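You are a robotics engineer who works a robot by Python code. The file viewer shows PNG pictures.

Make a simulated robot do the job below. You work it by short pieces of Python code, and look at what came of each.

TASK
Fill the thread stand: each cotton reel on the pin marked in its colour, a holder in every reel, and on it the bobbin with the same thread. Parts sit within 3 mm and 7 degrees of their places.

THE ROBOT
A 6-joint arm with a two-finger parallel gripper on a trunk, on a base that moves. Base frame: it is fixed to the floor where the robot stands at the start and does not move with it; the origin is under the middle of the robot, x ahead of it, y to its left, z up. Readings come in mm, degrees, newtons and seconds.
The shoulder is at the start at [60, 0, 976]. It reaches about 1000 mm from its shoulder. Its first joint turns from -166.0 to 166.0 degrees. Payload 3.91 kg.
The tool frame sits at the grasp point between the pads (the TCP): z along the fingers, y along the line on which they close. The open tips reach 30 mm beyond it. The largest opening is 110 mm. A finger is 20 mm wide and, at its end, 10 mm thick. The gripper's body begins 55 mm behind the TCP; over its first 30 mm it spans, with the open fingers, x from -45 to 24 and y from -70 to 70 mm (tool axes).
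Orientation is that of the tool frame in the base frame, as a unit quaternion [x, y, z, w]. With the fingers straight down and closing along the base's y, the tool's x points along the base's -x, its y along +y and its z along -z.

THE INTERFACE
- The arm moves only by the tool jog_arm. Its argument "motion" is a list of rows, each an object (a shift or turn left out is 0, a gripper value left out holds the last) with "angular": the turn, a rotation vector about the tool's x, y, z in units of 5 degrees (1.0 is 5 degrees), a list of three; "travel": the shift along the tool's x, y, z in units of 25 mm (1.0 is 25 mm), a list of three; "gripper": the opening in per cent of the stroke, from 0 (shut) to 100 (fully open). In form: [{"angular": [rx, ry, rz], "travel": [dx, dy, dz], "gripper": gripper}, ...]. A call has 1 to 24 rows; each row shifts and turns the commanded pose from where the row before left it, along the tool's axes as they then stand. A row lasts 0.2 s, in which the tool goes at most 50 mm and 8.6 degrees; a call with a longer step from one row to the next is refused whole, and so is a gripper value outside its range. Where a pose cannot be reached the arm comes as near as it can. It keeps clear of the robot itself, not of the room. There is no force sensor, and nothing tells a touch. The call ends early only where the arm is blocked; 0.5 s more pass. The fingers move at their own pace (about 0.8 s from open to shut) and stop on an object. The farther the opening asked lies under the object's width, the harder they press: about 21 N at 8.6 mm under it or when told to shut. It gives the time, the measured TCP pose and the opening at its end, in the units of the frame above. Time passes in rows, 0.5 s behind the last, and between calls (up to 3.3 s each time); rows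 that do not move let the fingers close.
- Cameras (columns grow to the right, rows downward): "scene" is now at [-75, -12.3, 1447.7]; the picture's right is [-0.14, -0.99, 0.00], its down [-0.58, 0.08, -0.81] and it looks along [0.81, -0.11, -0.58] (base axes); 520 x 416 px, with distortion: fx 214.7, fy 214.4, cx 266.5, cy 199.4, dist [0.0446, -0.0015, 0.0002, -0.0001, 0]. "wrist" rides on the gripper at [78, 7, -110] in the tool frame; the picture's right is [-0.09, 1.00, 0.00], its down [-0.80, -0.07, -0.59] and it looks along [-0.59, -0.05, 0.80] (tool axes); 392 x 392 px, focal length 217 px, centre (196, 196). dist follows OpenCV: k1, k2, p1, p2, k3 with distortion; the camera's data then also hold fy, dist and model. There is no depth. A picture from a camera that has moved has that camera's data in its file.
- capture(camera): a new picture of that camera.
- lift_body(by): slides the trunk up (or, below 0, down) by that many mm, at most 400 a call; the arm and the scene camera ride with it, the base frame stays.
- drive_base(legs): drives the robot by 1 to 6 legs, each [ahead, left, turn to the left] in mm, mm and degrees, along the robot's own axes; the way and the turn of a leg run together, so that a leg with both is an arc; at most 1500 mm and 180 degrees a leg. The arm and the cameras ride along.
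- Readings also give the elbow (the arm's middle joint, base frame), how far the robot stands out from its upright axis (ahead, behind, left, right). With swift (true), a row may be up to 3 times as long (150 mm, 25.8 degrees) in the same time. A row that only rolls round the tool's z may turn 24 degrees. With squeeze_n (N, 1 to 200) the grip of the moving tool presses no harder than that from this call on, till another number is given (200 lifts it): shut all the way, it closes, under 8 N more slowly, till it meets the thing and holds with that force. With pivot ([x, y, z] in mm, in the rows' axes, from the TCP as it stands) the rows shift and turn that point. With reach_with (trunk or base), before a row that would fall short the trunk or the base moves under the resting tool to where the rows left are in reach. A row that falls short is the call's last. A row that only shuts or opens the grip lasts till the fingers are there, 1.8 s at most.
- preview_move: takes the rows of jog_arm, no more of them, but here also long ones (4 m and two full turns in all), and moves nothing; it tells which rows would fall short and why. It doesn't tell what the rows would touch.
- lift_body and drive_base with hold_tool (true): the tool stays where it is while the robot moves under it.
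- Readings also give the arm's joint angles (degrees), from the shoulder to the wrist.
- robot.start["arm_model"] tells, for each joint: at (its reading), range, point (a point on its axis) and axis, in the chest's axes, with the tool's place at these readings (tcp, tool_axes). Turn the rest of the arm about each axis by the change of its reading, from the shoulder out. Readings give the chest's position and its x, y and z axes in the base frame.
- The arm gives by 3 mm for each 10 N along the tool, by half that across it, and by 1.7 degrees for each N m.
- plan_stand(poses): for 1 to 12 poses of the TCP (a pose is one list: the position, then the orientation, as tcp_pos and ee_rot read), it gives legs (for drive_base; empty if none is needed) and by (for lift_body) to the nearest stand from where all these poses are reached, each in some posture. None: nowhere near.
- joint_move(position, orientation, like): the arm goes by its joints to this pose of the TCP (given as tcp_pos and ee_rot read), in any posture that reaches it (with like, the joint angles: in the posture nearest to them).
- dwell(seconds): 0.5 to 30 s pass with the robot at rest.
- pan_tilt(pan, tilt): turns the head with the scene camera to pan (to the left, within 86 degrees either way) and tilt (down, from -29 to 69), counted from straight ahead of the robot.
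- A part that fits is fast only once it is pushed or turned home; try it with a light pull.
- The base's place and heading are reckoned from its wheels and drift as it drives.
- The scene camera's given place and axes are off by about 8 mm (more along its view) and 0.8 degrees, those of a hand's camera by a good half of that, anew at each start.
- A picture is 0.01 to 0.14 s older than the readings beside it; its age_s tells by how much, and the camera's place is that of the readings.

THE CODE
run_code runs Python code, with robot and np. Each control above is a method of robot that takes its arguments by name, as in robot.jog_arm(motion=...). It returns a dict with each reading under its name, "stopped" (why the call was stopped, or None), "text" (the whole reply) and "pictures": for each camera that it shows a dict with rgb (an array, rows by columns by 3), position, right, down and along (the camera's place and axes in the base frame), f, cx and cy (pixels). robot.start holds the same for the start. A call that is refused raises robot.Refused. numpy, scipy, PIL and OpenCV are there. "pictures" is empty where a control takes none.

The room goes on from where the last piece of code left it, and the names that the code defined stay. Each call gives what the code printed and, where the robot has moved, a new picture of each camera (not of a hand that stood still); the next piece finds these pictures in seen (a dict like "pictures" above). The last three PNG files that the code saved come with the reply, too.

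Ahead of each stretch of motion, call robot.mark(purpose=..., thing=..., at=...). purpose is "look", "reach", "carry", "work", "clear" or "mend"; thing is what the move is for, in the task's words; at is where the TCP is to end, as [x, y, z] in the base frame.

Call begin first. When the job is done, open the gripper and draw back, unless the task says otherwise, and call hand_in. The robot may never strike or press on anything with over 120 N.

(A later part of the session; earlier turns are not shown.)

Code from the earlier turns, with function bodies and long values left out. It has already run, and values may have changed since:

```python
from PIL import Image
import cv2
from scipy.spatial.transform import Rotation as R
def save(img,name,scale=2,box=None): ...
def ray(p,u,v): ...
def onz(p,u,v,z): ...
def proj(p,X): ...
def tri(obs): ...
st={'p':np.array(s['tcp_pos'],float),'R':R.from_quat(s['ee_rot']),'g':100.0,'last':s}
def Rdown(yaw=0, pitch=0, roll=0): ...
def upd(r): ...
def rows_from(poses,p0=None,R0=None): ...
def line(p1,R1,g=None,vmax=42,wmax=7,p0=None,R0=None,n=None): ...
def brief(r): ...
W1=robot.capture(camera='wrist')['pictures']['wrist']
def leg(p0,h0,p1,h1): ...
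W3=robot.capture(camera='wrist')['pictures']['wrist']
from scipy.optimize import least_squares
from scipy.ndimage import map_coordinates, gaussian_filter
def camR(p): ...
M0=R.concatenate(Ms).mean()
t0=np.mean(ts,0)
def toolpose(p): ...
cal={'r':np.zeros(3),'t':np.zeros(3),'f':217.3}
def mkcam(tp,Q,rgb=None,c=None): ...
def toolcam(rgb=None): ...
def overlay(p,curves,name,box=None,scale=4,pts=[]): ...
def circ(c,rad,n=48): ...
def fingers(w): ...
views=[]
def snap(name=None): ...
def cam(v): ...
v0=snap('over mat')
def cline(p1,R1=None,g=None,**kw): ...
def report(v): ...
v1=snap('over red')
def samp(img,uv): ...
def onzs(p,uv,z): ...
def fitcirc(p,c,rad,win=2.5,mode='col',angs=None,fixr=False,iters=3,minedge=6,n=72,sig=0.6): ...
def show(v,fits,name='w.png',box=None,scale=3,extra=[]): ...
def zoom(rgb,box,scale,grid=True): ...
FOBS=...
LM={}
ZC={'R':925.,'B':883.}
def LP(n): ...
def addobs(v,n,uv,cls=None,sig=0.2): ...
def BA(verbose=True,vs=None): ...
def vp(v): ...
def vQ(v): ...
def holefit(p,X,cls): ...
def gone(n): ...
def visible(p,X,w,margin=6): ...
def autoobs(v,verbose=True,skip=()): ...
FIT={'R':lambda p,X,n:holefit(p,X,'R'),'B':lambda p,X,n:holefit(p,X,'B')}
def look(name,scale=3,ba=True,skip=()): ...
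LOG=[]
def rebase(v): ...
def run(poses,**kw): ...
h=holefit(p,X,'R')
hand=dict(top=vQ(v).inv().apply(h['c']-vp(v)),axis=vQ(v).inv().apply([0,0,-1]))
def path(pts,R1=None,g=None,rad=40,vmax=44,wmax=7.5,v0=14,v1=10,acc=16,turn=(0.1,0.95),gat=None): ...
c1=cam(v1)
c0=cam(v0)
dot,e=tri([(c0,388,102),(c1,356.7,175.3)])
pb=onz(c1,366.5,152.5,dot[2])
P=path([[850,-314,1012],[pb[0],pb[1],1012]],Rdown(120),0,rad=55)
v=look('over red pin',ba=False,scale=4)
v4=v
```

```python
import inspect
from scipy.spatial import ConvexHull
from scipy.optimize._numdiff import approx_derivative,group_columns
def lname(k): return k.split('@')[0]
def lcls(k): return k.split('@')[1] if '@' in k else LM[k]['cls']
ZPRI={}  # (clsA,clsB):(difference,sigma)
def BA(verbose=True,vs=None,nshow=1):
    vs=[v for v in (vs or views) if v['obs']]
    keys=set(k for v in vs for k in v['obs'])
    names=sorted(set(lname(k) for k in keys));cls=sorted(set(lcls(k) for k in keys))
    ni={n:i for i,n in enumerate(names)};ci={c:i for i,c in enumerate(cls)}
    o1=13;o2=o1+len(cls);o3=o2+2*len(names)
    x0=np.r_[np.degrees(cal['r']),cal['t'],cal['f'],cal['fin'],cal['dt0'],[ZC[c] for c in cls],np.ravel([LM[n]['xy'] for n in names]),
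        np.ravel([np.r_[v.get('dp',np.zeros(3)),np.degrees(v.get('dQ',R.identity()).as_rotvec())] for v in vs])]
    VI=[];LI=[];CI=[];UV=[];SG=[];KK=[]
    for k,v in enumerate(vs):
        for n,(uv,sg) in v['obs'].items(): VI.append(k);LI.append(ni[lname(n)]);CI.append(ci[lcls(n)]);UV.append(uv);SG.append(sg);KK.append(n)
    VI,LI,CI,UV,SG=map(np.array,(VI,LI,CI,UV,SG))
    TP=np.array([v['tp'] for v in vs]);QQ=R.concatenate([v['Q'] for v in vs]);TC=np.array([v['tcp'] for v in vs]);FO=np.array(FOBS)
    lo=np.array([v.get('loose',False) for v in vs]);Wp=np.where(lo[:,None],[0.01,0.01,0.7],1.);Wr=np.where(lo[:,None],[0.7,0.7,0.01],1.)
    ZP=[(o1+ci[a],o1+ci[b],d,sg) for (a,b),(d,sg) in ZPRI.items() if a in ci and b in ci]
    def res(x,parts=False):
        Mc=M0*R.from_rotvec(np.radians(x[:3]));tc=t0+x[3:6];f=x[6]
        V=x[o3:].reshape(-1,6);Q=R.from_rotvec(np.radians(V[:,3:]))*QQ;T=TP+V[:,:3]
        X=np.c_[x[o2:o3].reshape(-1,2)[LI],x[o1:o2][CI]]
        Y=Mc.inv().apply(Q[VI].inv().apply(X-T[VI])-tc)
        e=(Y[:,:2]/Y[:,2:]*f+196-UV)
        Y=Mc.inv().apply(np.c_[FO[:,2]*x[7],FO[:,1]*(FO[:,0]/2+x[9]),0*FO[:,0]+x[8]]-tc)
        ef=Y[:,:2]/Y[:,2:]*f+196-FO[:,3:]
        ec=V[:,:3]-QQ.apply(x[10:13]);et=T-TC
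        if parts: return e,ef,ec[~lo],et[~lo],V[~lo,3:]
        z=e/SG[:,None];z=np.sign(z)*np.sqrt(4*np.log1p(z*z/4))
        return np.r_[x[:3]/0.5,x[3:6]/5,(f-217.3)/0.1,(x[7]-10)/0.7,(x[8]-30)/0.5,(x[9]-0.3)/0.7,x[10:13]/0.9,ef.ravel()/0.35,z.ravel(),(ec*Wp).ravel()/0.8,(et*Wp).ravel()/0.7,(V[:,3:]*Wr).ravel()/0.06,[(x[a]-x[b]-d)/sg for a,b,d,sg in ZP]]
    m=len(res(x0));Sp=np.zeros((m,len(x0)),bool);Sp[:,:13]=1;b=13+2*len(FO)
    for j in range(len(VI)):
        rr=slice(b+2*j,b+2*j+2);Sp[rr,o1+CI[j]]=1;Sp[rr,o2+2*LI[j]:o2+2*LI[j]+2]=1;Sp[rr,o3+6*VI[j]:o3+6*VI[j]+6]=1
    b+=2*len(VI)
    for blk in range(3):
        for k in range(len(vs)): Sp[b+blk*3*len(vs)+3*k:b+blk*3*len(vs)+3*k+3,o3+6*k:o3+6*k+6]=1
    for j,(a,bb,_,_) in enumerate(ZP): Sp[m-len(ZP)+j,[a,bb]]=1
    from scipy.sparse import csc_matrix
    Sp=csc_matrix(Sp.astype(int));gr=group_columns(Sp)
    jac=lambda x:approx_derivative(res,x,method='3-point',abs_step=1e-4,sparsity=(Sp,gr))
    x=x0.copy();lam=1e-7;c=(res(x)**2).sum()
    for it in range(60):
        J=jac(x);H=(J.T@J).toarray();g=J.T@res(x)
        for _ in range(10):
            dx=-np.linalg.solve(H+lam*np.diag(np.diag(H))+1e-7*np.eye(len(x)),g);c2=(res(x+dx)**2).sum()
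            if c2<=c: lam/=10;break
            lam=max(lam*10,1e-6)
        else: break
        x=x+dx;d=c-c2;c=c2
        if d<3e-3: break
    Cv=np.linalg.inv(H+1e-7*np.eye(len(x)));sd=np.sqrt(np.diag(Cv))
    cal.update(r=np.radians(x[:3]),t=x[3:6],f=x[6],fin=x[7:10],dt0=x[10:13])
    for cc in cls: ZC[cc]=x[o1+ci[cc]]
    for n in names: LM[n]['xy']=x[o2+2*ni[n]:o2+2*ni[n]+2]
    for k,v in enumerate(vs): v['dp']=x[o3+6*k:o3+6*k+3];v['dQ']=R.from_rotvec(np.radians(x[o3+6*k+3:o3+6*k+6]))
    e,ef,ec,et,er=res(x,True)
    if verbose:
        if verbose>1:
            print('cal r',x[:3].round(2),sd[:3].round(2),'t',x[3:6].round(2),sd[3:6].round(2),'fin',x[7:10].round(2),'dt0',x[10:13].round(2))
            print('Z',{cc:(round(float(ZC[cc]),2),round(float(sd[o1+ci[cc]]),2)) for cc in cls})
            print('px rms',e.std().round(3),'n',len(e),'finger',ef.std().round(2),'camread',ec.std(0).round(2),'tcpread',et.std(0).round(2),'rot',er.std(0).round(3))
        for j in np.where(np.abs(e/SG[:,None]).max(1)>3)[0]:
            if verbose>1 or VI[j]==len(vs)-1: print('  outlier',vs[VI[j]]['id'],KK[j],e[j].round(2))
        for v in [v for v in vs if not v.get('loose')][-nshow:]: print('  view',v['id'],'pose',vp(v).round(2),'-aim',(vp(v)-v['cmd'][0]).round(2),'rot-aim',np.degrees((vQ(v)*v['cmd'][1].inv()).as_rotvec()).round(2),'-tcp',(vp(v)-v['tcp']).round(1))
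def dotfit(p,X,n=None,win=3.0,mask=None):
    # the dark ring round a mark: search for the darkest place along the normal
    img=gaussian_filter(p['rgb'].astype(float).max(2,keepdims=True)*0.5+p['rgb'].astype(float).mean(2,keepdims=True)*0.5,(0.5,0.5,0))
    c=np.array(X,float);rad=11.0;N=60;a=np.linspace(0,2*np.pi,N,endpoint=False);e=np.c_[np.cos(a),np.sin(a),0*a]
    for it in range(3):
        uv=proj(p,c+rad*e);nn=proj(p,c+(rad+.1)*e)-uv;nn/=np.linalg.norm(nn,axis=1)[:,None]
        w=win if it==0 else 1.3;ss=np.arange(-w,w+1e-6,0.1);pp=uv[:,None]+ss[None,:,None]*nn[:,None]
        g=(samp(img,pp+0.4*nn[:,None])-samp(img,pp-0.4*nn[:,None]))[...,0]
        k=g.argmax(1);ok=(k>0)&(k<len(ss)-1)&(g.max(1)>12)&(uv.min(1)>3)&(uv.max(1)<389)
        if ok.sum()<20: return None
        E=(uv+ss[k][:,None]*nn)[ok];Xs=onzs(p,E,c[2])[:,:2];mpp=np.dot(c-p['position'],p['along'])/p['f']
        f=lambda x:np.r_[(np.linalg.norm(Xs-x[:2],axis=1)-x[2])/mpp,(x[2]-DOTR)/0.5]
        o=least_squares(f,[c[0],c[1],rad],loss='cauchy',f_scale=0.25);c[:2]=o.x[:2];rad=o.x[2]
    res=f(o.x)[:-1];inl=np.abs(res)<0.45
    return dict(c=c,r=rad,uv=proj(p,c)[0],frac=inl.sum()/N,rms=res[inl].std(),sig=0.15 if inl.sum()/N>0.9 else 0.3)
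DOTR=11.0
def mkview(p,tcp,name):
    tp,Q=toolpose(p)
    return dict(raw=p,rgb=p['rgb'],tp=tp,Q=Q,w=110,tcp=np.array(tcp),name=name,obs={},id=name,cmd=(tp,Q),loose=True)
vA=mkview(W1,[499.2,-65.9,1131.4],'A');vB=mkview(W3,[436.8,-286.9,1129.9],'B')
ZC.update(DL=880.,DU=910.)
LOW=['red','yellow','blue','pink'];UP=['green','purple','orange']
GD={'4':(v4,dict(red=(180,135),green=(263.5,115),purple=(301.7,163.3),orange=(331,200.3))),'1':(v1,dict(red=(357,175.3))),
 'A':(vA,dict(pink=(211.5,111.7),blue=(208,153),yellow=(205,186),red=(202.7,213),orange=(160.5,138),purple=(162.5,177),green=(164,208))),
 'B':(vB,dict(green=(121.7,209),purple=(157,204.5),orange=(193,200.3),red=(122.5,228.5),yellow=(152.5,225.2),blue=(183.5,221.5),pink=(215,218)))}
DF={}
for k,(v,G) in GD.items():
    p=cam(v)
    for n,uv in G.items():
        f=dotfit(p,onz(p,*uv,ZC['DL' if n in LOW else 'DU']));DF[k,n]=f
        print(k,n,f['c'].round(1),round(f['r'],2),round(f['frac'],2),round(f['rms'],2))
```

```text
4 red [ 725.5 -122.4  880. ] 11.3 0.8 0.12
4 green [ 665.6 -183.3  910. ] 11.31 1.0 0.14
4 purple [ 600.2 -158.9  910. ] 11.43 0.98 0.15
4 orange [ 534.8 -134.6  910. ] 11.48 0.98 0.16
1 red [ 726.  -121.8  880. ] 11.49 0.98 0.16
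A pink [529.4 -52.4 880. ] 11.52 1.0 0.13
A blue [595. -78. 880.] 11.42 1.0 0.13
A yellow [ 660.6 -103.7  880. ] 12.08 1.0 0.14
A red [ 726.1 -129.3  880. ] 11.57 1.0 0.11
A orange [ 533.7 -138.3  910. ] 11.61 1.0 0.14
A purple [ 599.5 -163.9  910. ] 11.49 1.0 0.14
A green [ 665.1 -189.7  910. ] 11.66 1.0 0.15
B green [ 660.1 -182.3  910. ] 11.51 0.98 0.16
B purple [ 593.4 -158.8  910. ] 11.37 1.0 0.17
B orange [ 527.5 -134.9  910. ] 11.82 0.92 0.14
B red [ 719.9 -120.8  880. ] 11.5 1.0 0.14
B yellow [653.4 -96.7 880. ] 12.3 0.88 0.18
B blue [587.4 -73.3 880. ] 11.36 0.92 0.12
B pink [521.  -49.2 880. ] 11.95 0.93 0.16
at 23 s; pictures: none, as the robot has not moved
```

```python
DOTR=11.45
for k in('4','1','A','B'):
    v=GD[k][0]
    if k in 'AB':
        d=np.mean([LM['D_'+n]['xy']-DF[k,n]['c'][:2] for n in['red','green','purple','orange']],0);v['dp']=np.r_[d,0]
    for n in GD[k][1]:
        addobs(v,'D_'+n,DF[k,n]['uv'],'DL' if n in LOW else 'DU',DF[k,n]['sig'])
addobs(v0,'D_red',(388.3,101.8),sig=0.7)
views+= [vA,vB]
BA(2)
def hullpts(p,c,prof,N=70):
    pts=np.vstack([proj(p,circ([c[0],c[1],z],r_,40)[:-1]) for z,r_ in prof])
    H=pts[ConvexHull(pts).vertices];H=np.vstack([H,H[:1]]);S=np.r_[0,np.cumsum(np.linalg.norm(np.diff(H,axis=0),axis=1))]
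    s_=np.linspace(0,S[-1],N,endpoint=False);at=lambda q:np.c_[np.interp(q%S[-1],S,H[:,0]),np.interp(q%S[-1],S,H[:,1])]
    t=at(s_+0.3)-at(s_-0.3);t/=np.linalg.norm(t,axis=1)[:,None]
    return at(s_),np.c_[t[:,1],-t[:,0]]
def hulldist(p,c,prof,E):
    pts=np.vstack([proj(p,circ([c[0],c[1],z],r_,40)[:-1]) for z,r_ in prof]);eq=ConvexHull(pts).equations
    return (E@eq[:,:2].T+eq[:,2]).max(1)
def silfit(p,x0,mk,pri,win=2.5,iters=3,N=70,keep=None,minedge=8,sig=0.5):
    """x = (x,y,shape...); mk(x) -> profile; pri: sigmas that tie x to x0"""
    img=gaussian_filter(p['rgb'].astype(float),(sig,sig,0));x=np.array(x0,float);x0=x.copy();pri=np.array(pri,float)
    for it in range(iters):
        uv,nn=hullpts(p,x,mk(x),N);w=win if it==0 else min(win,1.2);ss=np.arange(-w,w+1e-6,0.1);pp=uv[:,None]+ss[None,:,None]*nn[:,None]
        g=np.linalg.norm(samp(img,pp+0.4*nn[:,None])-samp(img,pp-0.4*nn[:,None]),axis=2)
        k=g.argmax(1);ok=(k>0)&(k<len(ss)-1)&(g.max(1)>minedge)&(uv.min(1)>2)&(uv.max(1)<390)
        if keep is not None: ok&=keep(uv)
        if ok.sum()<12: return None
        E=(uv+ss[k][:,None]*nn)[ok]
        f=lambda x:np.r_[hulldist(p,x,mk(x),E),0.25*(x-x0)/pri]
        x=x0+least_squares(lambda d:f(x0+d),x-x0,loss='cauchy',f_scale=0.25,x_scale=1.0,jac='3-point').x
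    res=hulldist(p,x,mk(x),E);inl=np.abs(res)<0.5
    return dict(x=x,prof=mk(x),E=E,frac=inl.sum()/N,rms=res[inl].std() if inl.any() else 9)
def pinprof(z0): return lambda x:[(z0,x[3]),(z0+x[2]-1,x[3]),(z0+x[2],x[3]-1)]
ax=LM['D_pink']['xy']-LM['D_red']['xy'];ax/=np.linalg.norm(ax);nrm=np.array([ax[1],-ax[0]]);print(ax,nrm)
PF={};tiles=[]
for v,ns in((v4,['red','blue','green','purple','orange']),(v1,['red']),(vA,LOW+UP),(vB,['purple','orange','red','yellow','blue','pink'])):
    p=cam(v)
    for n in ns:
        D=LP('D_'+n);xy=D[:2]-nrm*27
        f=silfit(p,[xy[0],xy[1],31,2.7],pinprof(D[2]),[3,3,3,0.3]);PF[v['id'],n]=f
        d=f['x'][:2]-D[:2];print(v['id'],n,f['x'].round(2),'rel',round(d@ax,2),round(d@nrm,2),round(f['frac'],2),round(f['rms'],2))
        u=proj(p,[*xy,D[2]+15])[0].astype(int);u=np.clip(u,20,372)
        if len(tiles)<12: tiles.append(overlay(p,[circ([*f['x'][:2],z],r_) for z,r_ in f['prof']],None,(u[0]-20,u[1]-20,u[0]+20,u[1]+20),8,f['E']))
Image.fromarray(np.vstack([np.hstack(tiles[i:i+4]) for i in(0,4,8)])).save('z.png')
```

```text
cal r [ 0.08 -0.18  0.08] [0.15 0.13 0.08] t [-6.95  0.09  6.7 ] [0.53 0.36 0.82] fin [ 9.79 29.93  0.37] dt0 [ 0.91 -1.85 -0.19]
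Z {'B': (878.43, 1.38), 'DL': (880.02, 1.57), 'DU': (909.85, 1.48), 'R': (921.76, 1.11)}
px rms 0.083 n 42 finger 0.21 camread [0.57 0.44 0.53] tcpread [0.59 0.35 0.78] rot [0.009 0.013 0.007]
  view 4 pose [ 715.39 -145.77 1011.71] -aim [ 0.58  1.39 -0.29] rot-aim [-0.04  0.13  0.02] -tcp [-0.1  0.2  0.1]
[-0.93751982  0.34793187] [0.34793187 0.93751982]
4 red [ 715.46 -149.34   31.44    2.77] rel 0.0 -29.18 0.81 0.13
4 blue [ 583.84 -100.58   30.79    2.93] rel -0.04 -29.21 0.97 0.1
4 green [ 655.35 -210.26   27.53    2.96] rel 0.12 -29.04 0.9 0.12
4 purple [ 589.37 -185.95   30.32    2.93] rel 0.22 -29.14 0.94 0.08
4 orange [ 523.71 -161.66   31.61    2.88] rel 0.02 -29.15 0.97 0.07
1 red [ 715.39 -148.92   31.12    2.91] rel 0.22 -28.81 0.97 0.1
A red [ 716.26 -149.08   26.09    2.79] rel -0.66 -28.65 0.97 0.2
A yellow [ 649.83 -124.46   25.14    2.94] rel -0.05 -28.7 1.0 0.11
A blue [ 583.76 -100.42   26.34    2.71] rel 0.09 -29.09 0.83 0.09
A pink [517.76 -76.13  20.89   2.97] rel 0.06 -29.33 0.81 0.14
A green [ 656.32 -211.15   26.35    3.  ] rel -1.1 -29.53 0.97 0.16
A purple [ 589.79 -186.26   24.65    2.95] rel -0.27 -29.28 0.99 0.19
A orange [ 523.81 -161.97   33.22    2.86] rel -0.18 -29.4 0.81 0.14
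B purple [ 590.22 -185.59   29.35    2.96] rel -0.45 -28.51 0.89 0.18
B orange [ 523.88 -161.32   44.01    2.84] rel -0.02 -28.77 0.66 0.17
B red [ 716.64 -148.62   26.95    2.85] rel -0.85 -28.1 0.86 0.13
B yellow [ 650.48 -124.26   26.41    2.9 ] rel -0.58 -28.29 0.84 0.17
B blue [ 584.06 -100.13   32.43    3.05] rel -0.1 -28.72 0.9 0.19
B pink [518.53 -75.7   40.49   3.12] rel -0.52 -28.66 0.61 0.15
at 23 s; pictures: z.png
```

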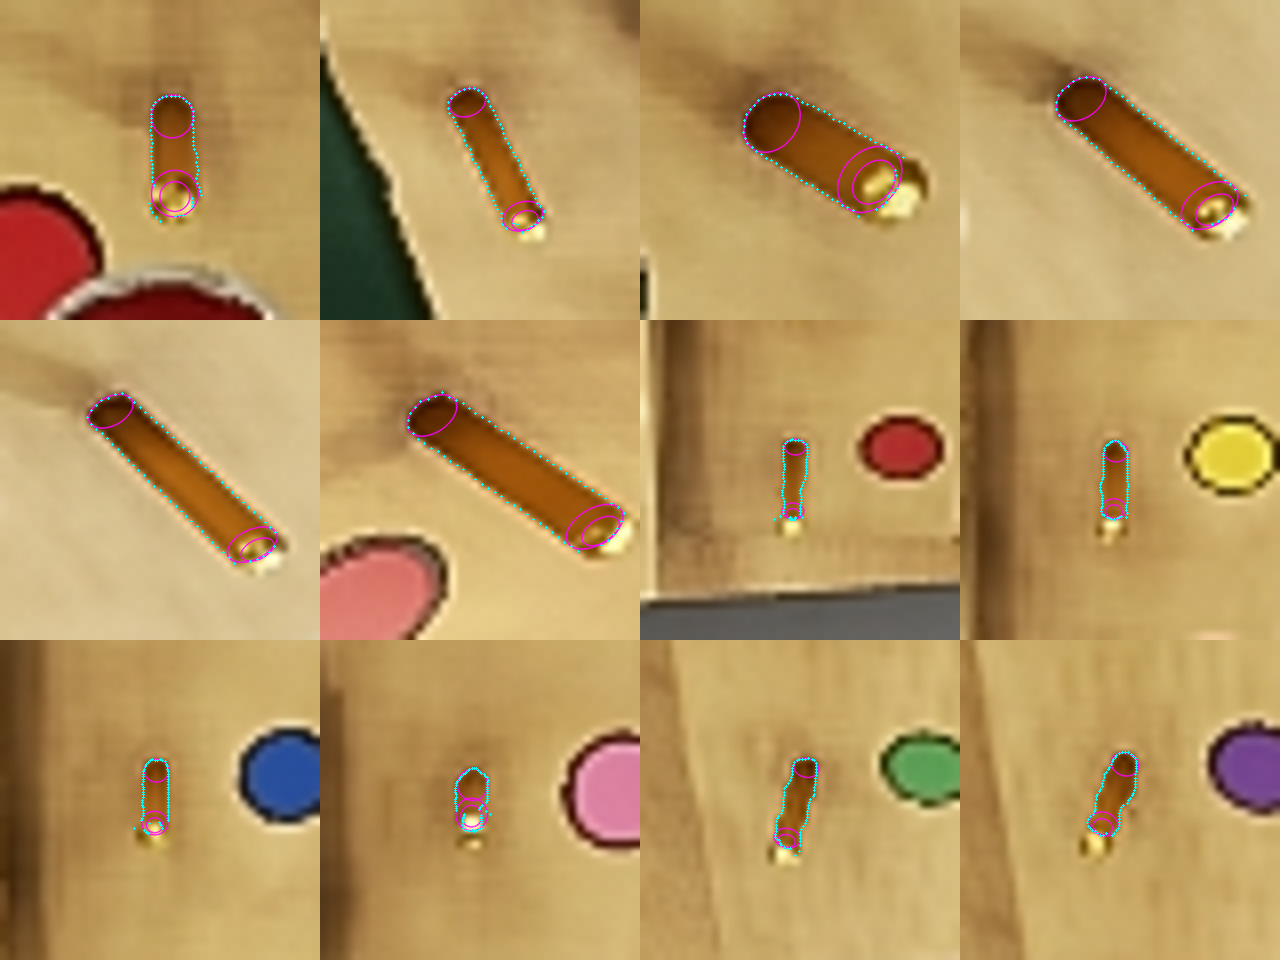

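```python
ZPRI[('DU','DL')]=(30,0.3)
def pin(n):
    a=np.array([LM['D_'+k]['xy'] for k in LOW]);u=np.linalg.svd(a-a.mean(0))[2][0];u*=np.sign(u@ax);nn=np.array([u[1],-u[0]])
    D=LP('D_'+n);return np.r_[D[:2]-29.1*nn,D[2]]
def dfit(p,X,n):
    f=dotfit(p,X,win=2.2)
    if f is None or f['frac']<0.55 or abs(f['r']-DOTR)>1.0: return None
    return f
FIT['D']=dfit
print({n:pin(n).round(2) for n in LOW+UP})
def reel_in_hand(v,hand):
    # held reel in the tool frame: the top's hole, and the lower flange's outline
    p=toolcam(v['rgb']);Fl=R.from_quat([0,1,0,0]);pf=dict(p,position=Fl.apply(p['position']),right=Fl.apply(p['right']),down=Fl.apply(p['down']),along=Fl.apply(p['along']))
    T=Fl.apply(hand['top']);h=holefit(pf,T,'R');f=fitcirc(pf,h['c'],15,mode='bright',angs=(-60,60),n=40)
    Bt=h['c']+55*Fl.apply(hand['axis'])
    b=fitcirc(pf,Bt+[0,0,0.3],15,mode='col',angs=(100,260),n=50,fixr=True,win=1.2)
    overlay(pf,[circ(h['c'],h['r']),circ(h['c'],15),circ(Bt,15)],'z.png',(160,120,240,225),8,b['E'] if b else [])
    return Fl.inv().apply(h['c']),(Fl.inv().apply(b['c']) if b else None),h['r']
print(hand,reel_in_hand(views[3],hand),reel_in_hand(v4,hand))
print(robot.capture(camera='wrist').keys())
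def aim_for(pt_tool,target,Q): return np.array(target)-Q.apply(pt_tool)
rebase(v4)
bot=hand['top']+55*hand['axis']
Q=Rdown(120)
T=aim_for(bot,pin('red')+[0,0,35+5],Q);print(T,st['cp'])
```

```text
{'red': array([ 715.49, -149.27,  880.02]), 'yellow': array([ 649.65, -124.82,  880.02]), 'blue': array([ 583.84, -100.46,  880.02]), 'pink': array([517.89, -75.94, 880.02]), 'green': array([ 655.44, -210.36,  909.85]), 'purple': array([ 589.6 , -185.99,  909.85]), 'orange': array([ 523.75, -161.62,  909.85])}
{'top': array([-1.07053683,  0.16417853, -3.21504954]), 'axis': array([-0.00993002, -0.00318684,  0.99994562])} (array([-1.07077146,  0.06412871, -3.21504954]), array([-1.37459237, -0.3535534 , 51.48195944]), np.float64(3.591432064423422)) (array([-1.08807014,  0.03190602, -3.21504954]), array([-3.12246146, -0.12398557, 51.48195944]), np.float64(3.5891141081343214))
dict_keys(['stopped', 'text', 'taken', 'pictures'])
[ 716.28946478 -150.67291138  971.80459269] [ 715.38728684 -145.76670642 1011.70856367]
at 23 s; pictures: z.png
```

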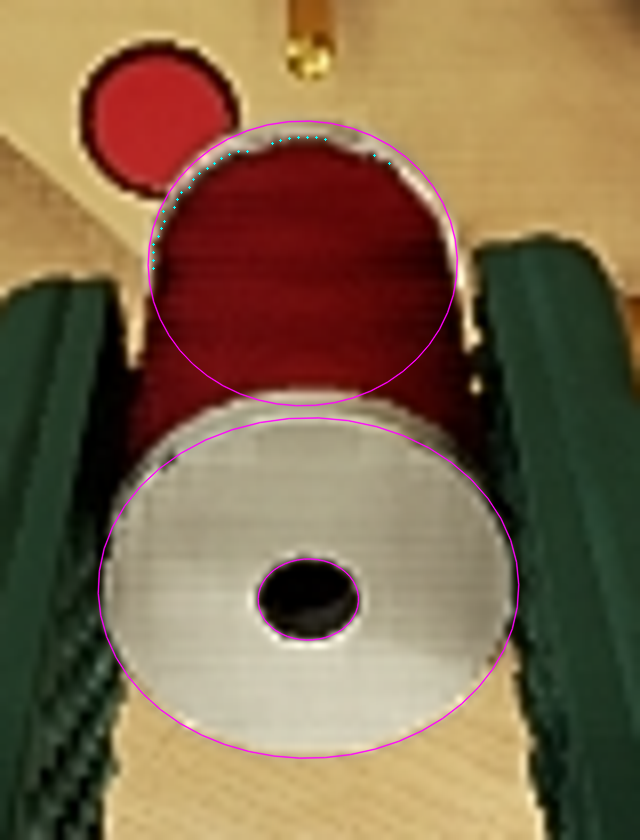

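```python
def grip_pose(v,n):
    p=cam(v);X=LP(n);h=holefit(p,X,n[0]);Qi=vQ(v).inv()
    print('in hand by picture',Qi.apply(h['c']-vp(v)).round(2),'by old place',Qi.apply(X-vp(v)).round(2))
    return dict(top=Qi.apply(h['c']-vp(v)),axis=Qi.apply([0,0,-1]),uv=h['uv'])
hand=grip_pose(views[3],'R_red');hand['axis'][1]=0
bot=hand['top']+55*hand['axis']
def upright(hand,yaw):
    # tool orientation that holds the part's axis plumb
    Q=Rdown(yaw);a=Q.apply(hand['axis']);w=np.cross(a,[0,0,-1]);return R.from_rotvec(w)*Q
Q=upright(hand,120)
T=aim_for(bot,pin('red')+[0,0,35+5],Q);print(T)
run(path([T],Q,0,vmax=20,v1=5))
v=look('at red pin',scale=4)
B=vp(v)+vQ(v).apply(bot);print('bottom - pin',(B-pin('red')).round(2))
```

```text
in hand by picture [-0.64  0.1  -3.79] by old place [-0.49  0.12 -3.79]
[ 715.91657416 -149.80958817  971.23429633]
t 24.0 tcp [714.4, -149.5, 971.6] -aim [-1.5  0.3  0.4] [ 0.62 -0.18 -0.16] -cum [1.6 0.1 0.2] [ 0.35 -0.18 -0.14] w 28.7 stop None
  no fit D_red [176. 154.]
  no fit D_yellow [223. 195.]
view 7 obs ['D_green', 'D_purple']
  view 7 pose [ 714.61 -150.7   971.66] -aim [-1.31 -0.9   0.42] rot-aim [ 0.54 -0.14  0.02] -tcp [ 0.2 -1.2  0.1]
bottom - pin [-0.85 -1.27 41.05]
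at 24 s; pictures: scene, wrist, w.png
```

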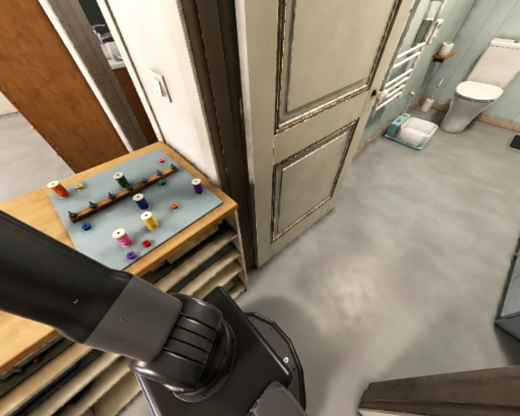

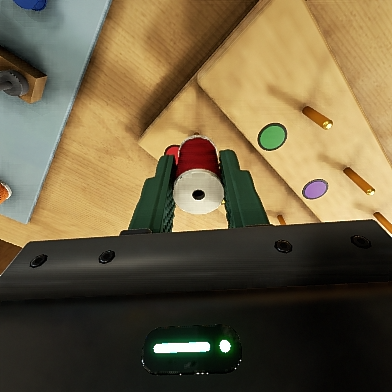

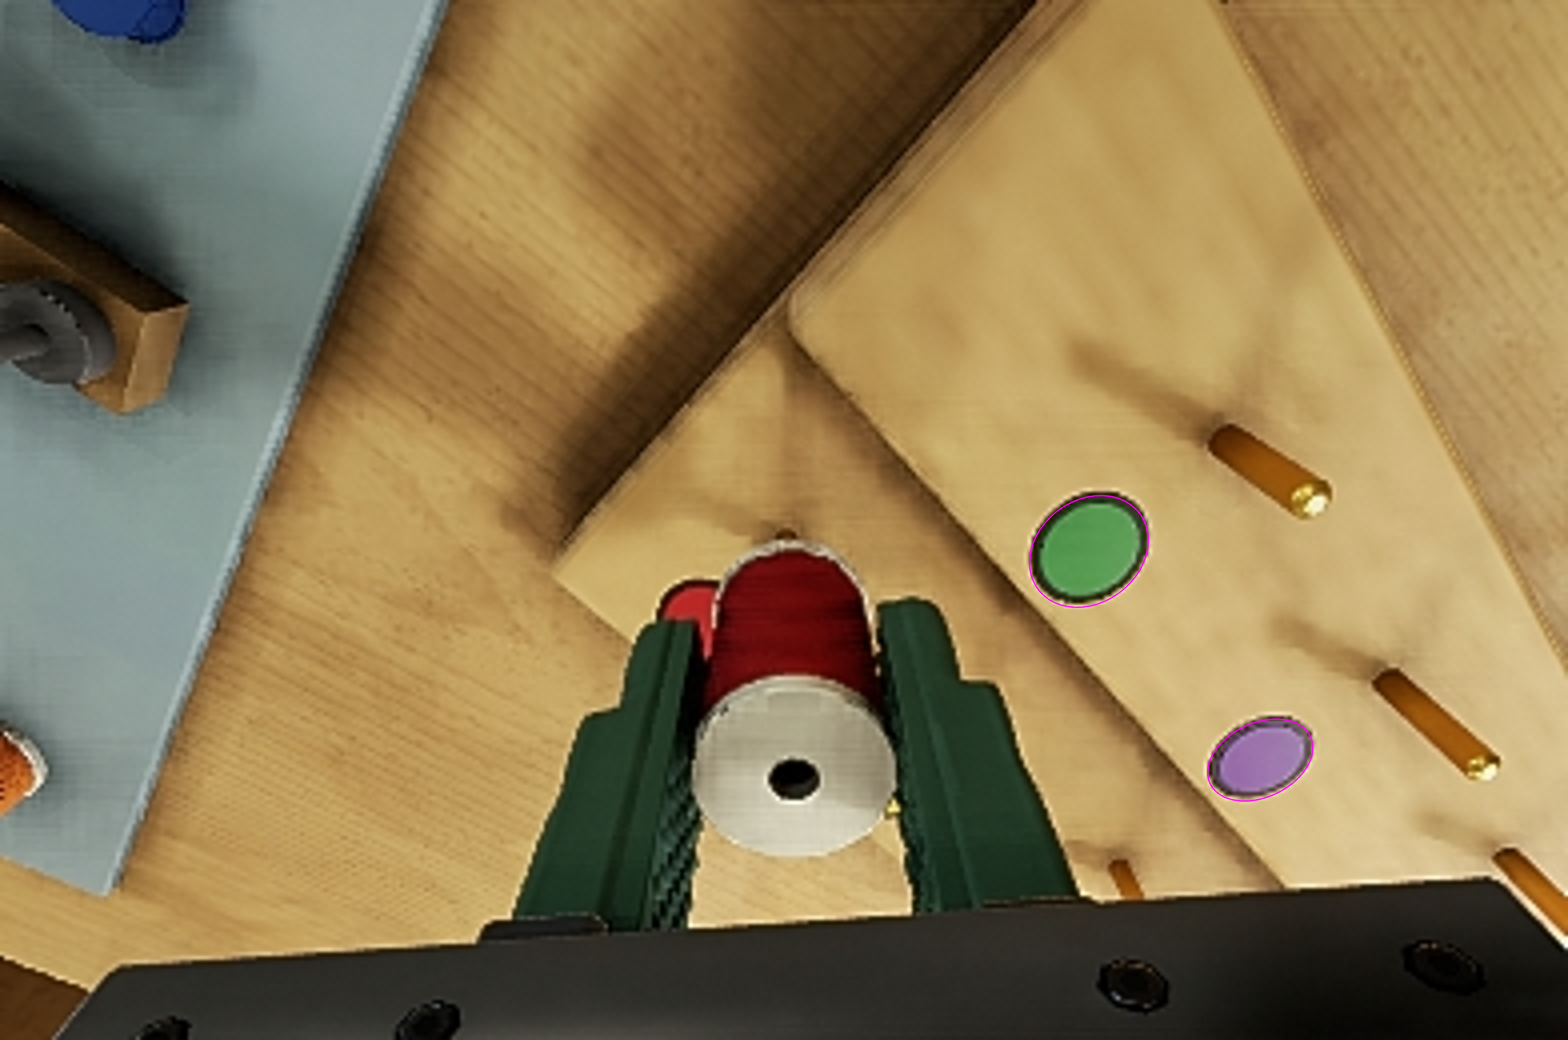

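```python
AM=robot.start['arm_model'];JI=[0,1,3,4,5,6]
chestP=np.array([803.5,-753.5,977.1]);chestR=R.from_euler('z',77.68,degrees=True)
def fk(q):
    Rr=R.identity();t=np.zeros(3);axs=[];pts=[]
    for k,j in enumerate(JI):
        a=np.array(AM['axis'][j]);a/=np.linalg.norm(a);p=np.array(AM['point'][j])
        axs.append(Rr.apply(a));pts.append(Rr.apply(p)+t)
        D=R.from_rotvec(a*np.radians(q[k]-AM['at'][j]));t=Rr.apply(p-D.apply(p))+t;Rr=Rr*D
    P=Rr.apply(AM['tcp'])+t;Q=Rr*R.from_matrix(np.array(AM['tool_axes']).T)
    J=np.array([np.r_[chestR.apply(np.cross(a,P-p))*np.pi/180,chestR.apply(a)] for a,p in zip(axs,pts)]).T
    return chestR.apply(P)+chestP,chestR*Q,J
def q6(q): return np.array([q[j] for j in JI],float)
def ik(P,Q,q):
    q=np.array(q,float)
    for _ in range(30):
        p,Rr,J=fk(q);e=np.r_[P-p,np.degrees((Q*Rr.inv()).as_rotvec())];d=np.linalg.solve(J,e);q+=np.clip(d,-15,15)
        if np.abs(d).max()<1e-4: break
    return q
qs={1:[-14.9,25.1,0,89.3,-0.1,65.8,23.7],2:[-16,18,0,102.8,-0.1,58.8,-26.2],3:LOG[0]['q'],4:LOG[1]['q'],7:LOG[2]['q'],0:[0.2,17.3,0,75.1,0.1,87.5,13.1]}
cums={0:views[0]['cmd'],1:views[1]['cmd'],2:views[2]['cmd'],3:LOG[0]['cum'],4:LOG[1]['cum'],7:LOG[2]['cum']}
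for i in(0,1,2,3,4,7):
    vv=views[i];q=q6(qs[i]);p,Q_,J=fk(q)
    e=np.r_[vp(vv)-cums[i][0],np.degrees((vQ(vv)*cums[i][1].inv()).as_rotvec())]
    ea=np.r_[vp(vv)-vv['cmd'][0],np.degrees((vQ(vv)*vv['cmd'][1].inv()).as_rotvec())]
    print(i,q,'fk-pose',(p-vp(vv)).round(1),'| cum',np.linalg.solve(J,e).round(2),'| aim',np.linalg.solve(J,ea).round(2))
```

```text
0 [ 0.2 17.3 75.1  0.1 87.5 13.1] fk-pose [ 1.6 -0.2  2.3] | cum [ 0.17 -0.08  0.04 -0.03  0.05 -0.18] | aim [ 0.17 -0.08  0.04 -0.03  0.05 -0.18]
1 [-14.9  25.1  89.3  -0.1  65.8  23.7] fk-pose [ 1.2 -0.1  2.5] | cum [-0.15 -0.1  -0.06 -0.08  0.33  0.29] | aim [-0.15 -0.1  -0.06 -0.08  0.33  0.29]
2 [-16.   18.  102.8  -0.1  58.8 -26.2] fk-pose [ 0.9 -0.   1.8] | cum [ 0.33 -0.26  0.43 -0.03 -0.52 -0.35] | aim [ 0.33 -0.26  0.43 -0.03 -0.52 -0.35]
3 [-16.3  23.5 105.8  -0.1  51.2 -26. ] fk-pose [0.7 0.2 1.9] | cum [ 0.34 -0.19  0.08 -0.14  0.35 -0.25] | aim [ 0.05 -0.03 -0.33 -0.11  0.95  0.05]
4 [-29.4  36.5  67.1   0.1  76.3 -12.9] fk-pose [ 1.  -1.   2.6] | cum [ 0.33  0.13 -0.2   0.08  0.32 -0.36] | aim [ 0.14  0.26 -0.4   0.14  0.14 -0.18]
7 [-29.8  38.1  71.6  -0.4  70.3 -12.3] fk-pose [ 1.  -1.3  1.8] | cum [ 0.06 -0.28  0.48 -0.23 -0.41 -0.02] | aim [-0.27 -0.31  0.51 -0.32 -0.68  0.36]
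at 24 s; pictures: none, as the robot has not moved
```

```python
v7=views[7];p=cam(v7);tiles=[]
def pinprof(z0): return lambda x:[(z0,x[2]),(z0+31.5,x[2])]
def pinfit(p,n):
    X=pin(n);top=proj(p,X+[0,0,29])[0];base=proj(p,X)[0];d=(top-base)/np.linalg.norm(top-base)
    return silfit(p,[X[0],X[1],2.9],pinprof(X[2]),[3,3,0.2],keep=lambda uv:(uv-top)@d<0,win=2)
for n in('green','purple'):
    f=pinfit(p,n);print(n,(f['x'][:2]-pin(n)[:2]).round(2),f['x'][2],f['frac'])
def ortho(v,x0,x1,y0,y1,z,res=0.5):
    xs=np.arange(x0,x1,res);ys=np.arange(y1,y0,-res);X,Y=np.meshgrid(xs,ys)
    uv=proj(cam(v),np.c_[X.ravel(),Y.ravel(),np.full(X.size,z)]).reshape(*X.shape,2).astype(np.float32)-0.5
    return cv2.remap(v['rgb'],uv[...,0],uv[...,1],cv2.INTER_CUBIC)
def hp(im):
    g=np.log(im.astype(float).mean(2)+10);return (gaussian_filter(g,1)-gaussian_filter(g,6)).astype(np.float32)
def shift(a,b,m=8):
    A=hp(a);B=hp(b);c=cv2.matchTemplate(B,A[m:-m,m:-m],cv2.TM_CCOEFF_NORMED);i,j=np.unravel_index(c.argmax(),c.shape)
    if not(0<i<2*m and 0<j<2*m): return None
    di=(c[i-1,j]-c[i+1,j])/(2*(c[i-1,j]-2*c[i,j]+c[i+1,j]));dj=(c[i,j-1]-c[i,j+1])/(2*(c[i,j-1]-2*c[i,j]+c[i,j+1]))
    return np.round([(j+dj-m)*0.5,-(i+di-m)*0.5,c.max()],2)
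for nm,(x,y,z,hw) in dict(stepcorner=(735,-193,910,14),boardcorner=(757,-119,880,14),rackend=(862,-108,885,16),table1=(790,-190,863,22),table2=(790,-110,863,22),step=(690,-240,910,22),table3=(620,-300,863,25),matcorner=(885,40,866,20)).items():
    a=ortho(v4,x-hw,x+hw,y-hw,y+hw,z);b=ortho(v7,x-hw,x+hw,y-hw,y+hw,z);print(nm,shift(a,b))
Image.fromarray(np.hstack([ortho(v4,560,920,-330,60,880),ortho(v7,560,920,-330,60,880)])).save('z.png')
overlay(p,[circ(pin('red'),2.9),circ(LP('D_red'),11.45)],'z2.png',(155,120,225,170),14)
print(v7['tp'],v7['tcp'],vp(v7),np.degrees(v7['dQ'].as_rotvec()))
```

```text
green [-0.16 -0.04] 2.982123265224446 0.7285714285714285
purple [-0.25 -0.06] 2.9366647013697027 0.7857142857142857
stepcorner [ 0.61 -0.7   0.94]
boardcorner [ 0.28 -0.26  0.89]
rackend [-0.98  1.2   0.51]
table1 [ 0.82 -0.41  0.87]
table2 [ 0.14 -0.34  0.9 ]
step [ 1.39 -0.45  1.  ]
table3 None
matcorner [ 0.03 -0.3   0.17]
[ 712.0507737  -150.97866885  972.20935952] [ 714.4 -149.5  971.6] [ 714.60908625 -150.7046131   971.65774258] [-0.0073956  -0.00587822  0.00424455]
at 24 s; pictures: z.png, z2.png
```

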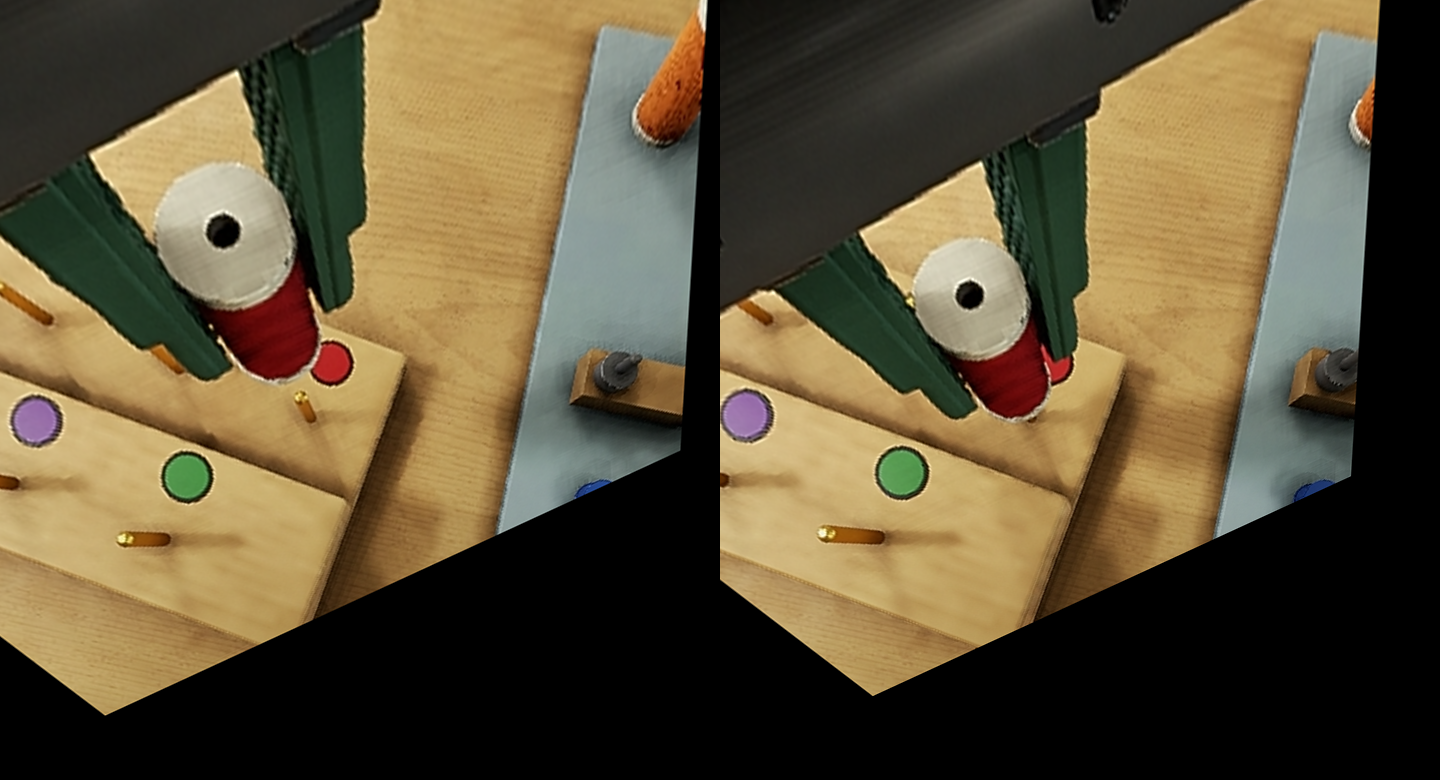

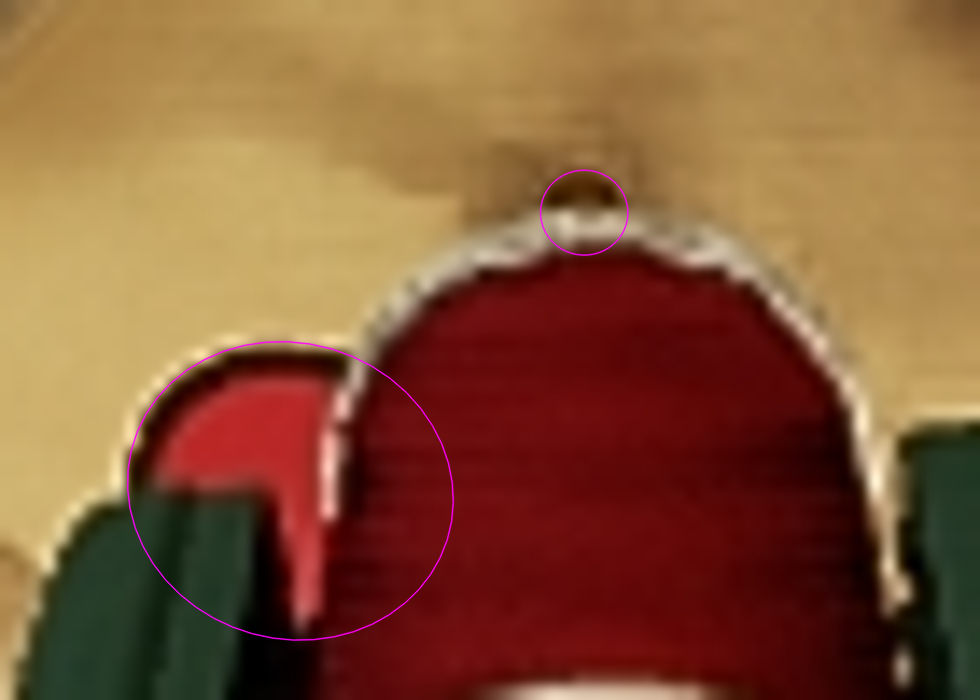

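```python
for n,uv in(('green',(328.2,125.3)),('purple',(371,192.2))):
    X=pin(n);zs=np.arange(30,40,0.1);d=[np.linalg.norm(proj(p,X+[0,0,z])[0]-uv) for z in zs];print(n,'tip height',zs[np.argmin(d)].round(1),min(d).round(2))
rebase(v7)
Q=vQ(v7)
T=aim_for(bot,pin('red')+[0,0,37.5],Q);print(T-st['cp'])
run(cline(T,Q,0,n=2))
v=look('at red pin 2',scale=3)
B=vp(v)+vQ(v).apply(bot);print('bottom - pin',(B-pin('red')).round(2),st['last']['joint angles'])
```

```text
green tip height 33.3 0.02
purple tip height 33.0 0.04
[ 0.85084322  1.27251922 -3.5473152 ]
t 24.9 tcp [715.9, -149.3, 969.2] -aim [0.4 0.1 1.1] [ 0.08 -0.04 -0.18] -cum [ 2.2 -1.   1.4] [ 0.35 -0.18 -0.14] w 28.7 stop None
  no fit D_red [177. 156.]
  no fit D_yellow [224. 197.]
view 8 obs ['D_green', 'D_purple']
  view 8 pose [ 715.62 -149.29  968.84] -aim [0.16 0.14 0.72] rot-aim [ 0.09 -0.07 -0.07] -tcp [-0.3  0.  -0.4]
bottom - pin [ 0.14  0.29 38.1 ] [-29.6, 38.4, 0.0, 71.5, -0.4, 70.0, -12.4]
at 25 s; pictures: scene, wrist, w.png
```

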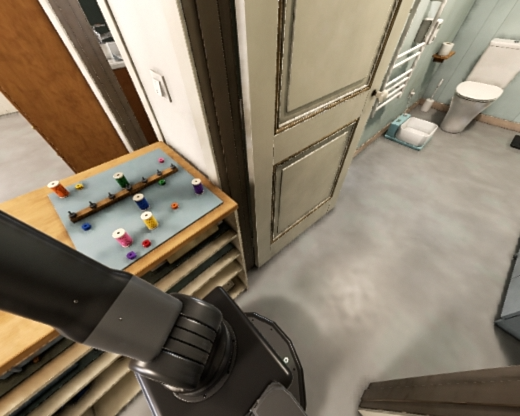

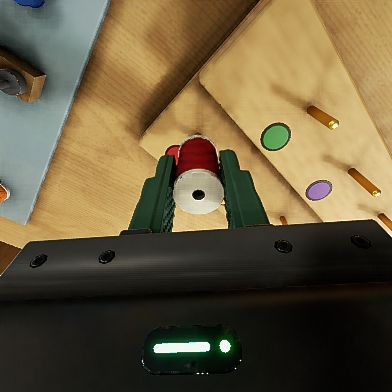

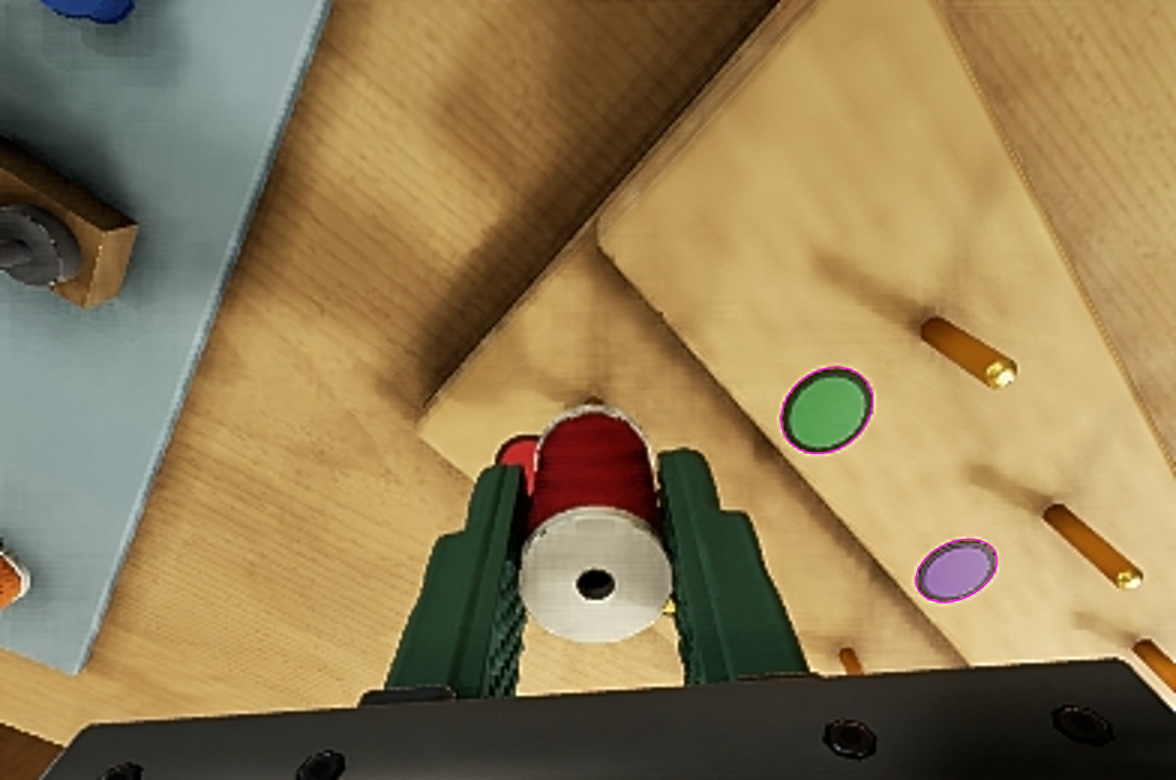

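```python
rebase(v)
Q=vQ(v)
T=aim_for(bot,pin('red')+[0,0,24],Q)
run(cline(T,Q,0,n=4))
v=look('on red pin',scale=3)
B=vp(v)+vQ(v).apply(bot);print('bottom - pin',(B-pin('red')).round(2),st['last']['joint angles'])
print(reel_in_hand(v,hand)[0],hand['top'])
```

```text
t 26.0 tcp [715.0, -148.4, 954.4] -aim [-0.5  1.2 -0.3] [-0.01  0.03 -0.11] -cum [1.5 0.3 0.7] [ 0.35 -0.18 -0.14] w 28.7 stop None
  no fit D_red [175. 162.]
  no fit D_yellow [225. 205.]
view 9 obs ['D_green', 'D_purple']
  view 9 pose [ 715.34 -149.07  953.86] -aim [-0.15  0.51 -0.88] rot-aim [-0.08  0.08  0.07] -tcp [ 0.3 -0.7 -0.5]
bottom - pin [-0.22  0.52 22.66] [-29.7, 39.4, 0.0, 72.5, -0.5, 68.0, -12.4]
[-0.65124314  0.06609305 -3.79469871] [-0.64461675  0.09763097 -3.79469871]
at 26 s; pictures: scene, wrist, w.png, z.png
```

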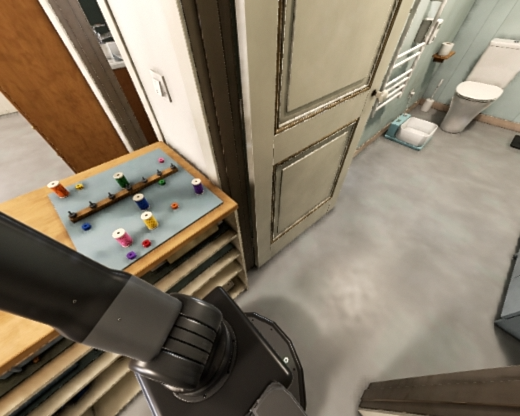

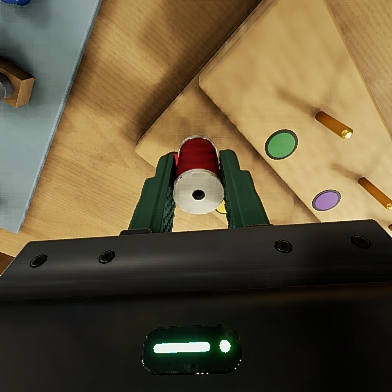

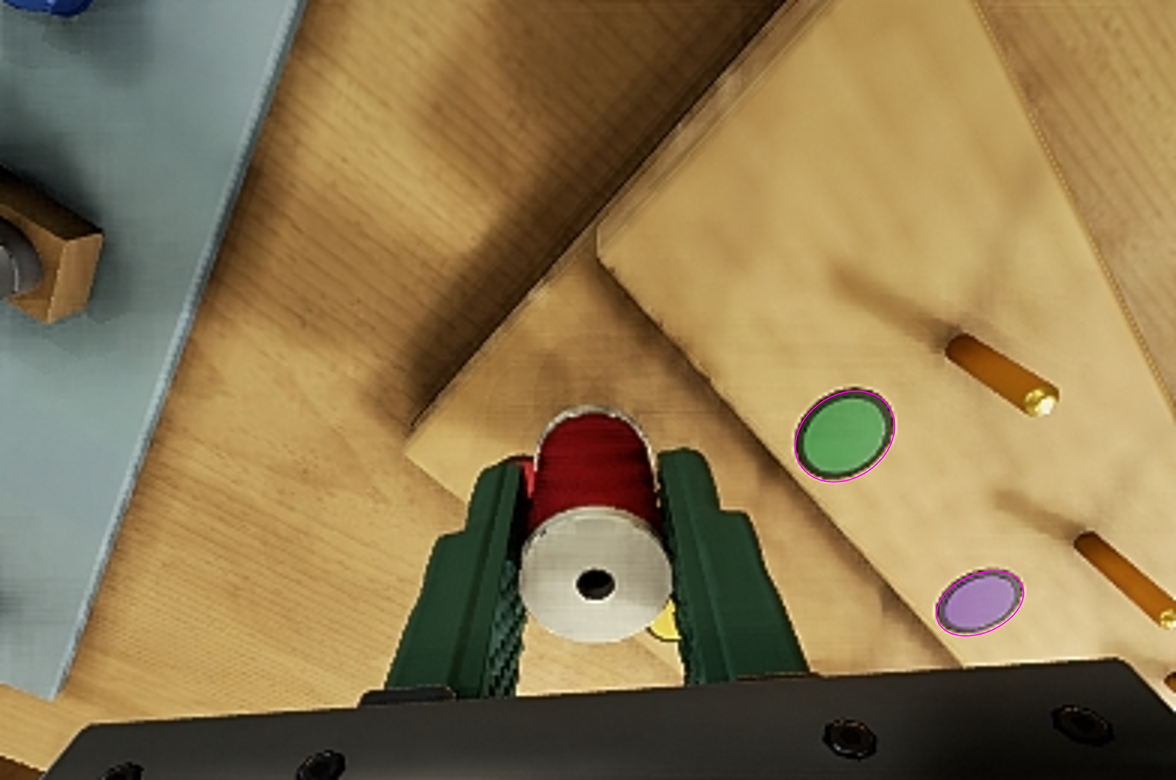

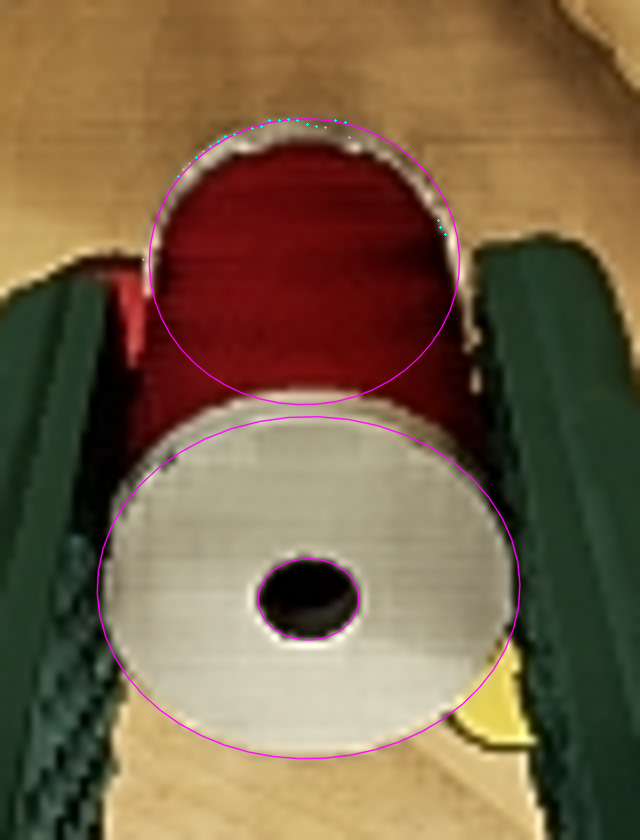

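```python
rebase(v)
Q=vQ(v)
T=aim_for(bot,pin('red')+[0,0,0.3],Q)
run(cline(T,Q,0,n=4))
v=look('red down',scale=3)
B=vp(v)+vQ(v).apply(bot);print('bottom - pin',(B-pin('red')).round(2),st['last']['joint angles'])
print(reel_in_hand(v,hand)[0],hand['top'])
rebase(v)
robot.mark(purpose='clear',thing='red cotton reel',at=list(st['cp']))
run([(st['cp'],st['cR'],44)])
v=look('red free',scale=3)
ZC['SL']=ZC['DL']+55;FIT['S']=lambda p,X,n:holefit(p,X,'R')
h=holefit(cam(v),pin('red')+[0,0,55],'R');print(h['c']-pin('red'),h['r'])
addobs(v,'S_red',h['uv'],'SL')
```

```text
t 27.0 tcp [716.0, -150.8, 931.9] -aim [ 0.4 -1.2  0.4] [ 0.13  0.05 -0.18] -cum [ 2.4 -1.5  0.5] [ 0.41 -0.08 -0.14] w 28.7 stop None
  no fit D_red [173. 176.]
  no fit D_yellow [227. 221.]
view 10 obs ['D_green']
  view 10 pose [ 715.52 -150.03  932.15] -aim [-0.04 -0.44  0.66] rot-aim [ 0.19  0.01 -0.03] -tcp [-0.5  0.8  0.3]
bottom - pin [-0.09 -0.16  1.09] [-29.6, 40.6, 0.0, 74.2, -0.5, 65.0, -12.4]
[-0.66174009  0.07669962 -3.79469871] [-0.64461675  0.09763097 -3.79469871]
t 27.8 tcp [715.7, -150.2, 933.5] -aim [ 0.2 -0.2  1.3] [-0.55 -0.35  0.  ] -cum [ 2.1 -0.9  2.1] [-0.08 -0.46  0.01] w 48.9 stop None
  no fit D_red [174. 177.]
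view 11 obs ['D_green', 'D_yellow']
  view 11 pose [ 716.57 -150.8   933.25] -aim [ 1.05 -0.77  1.1 ] rot-aim [-0.53 -0.24 -0.11] -tcp [ 0.9 -0.6 -0.2]
[ 0.37674439 -0.20413937 55.        ] 3.559259386899722
at 28 s; pictures: scene, wrist, z.png, w.png
```

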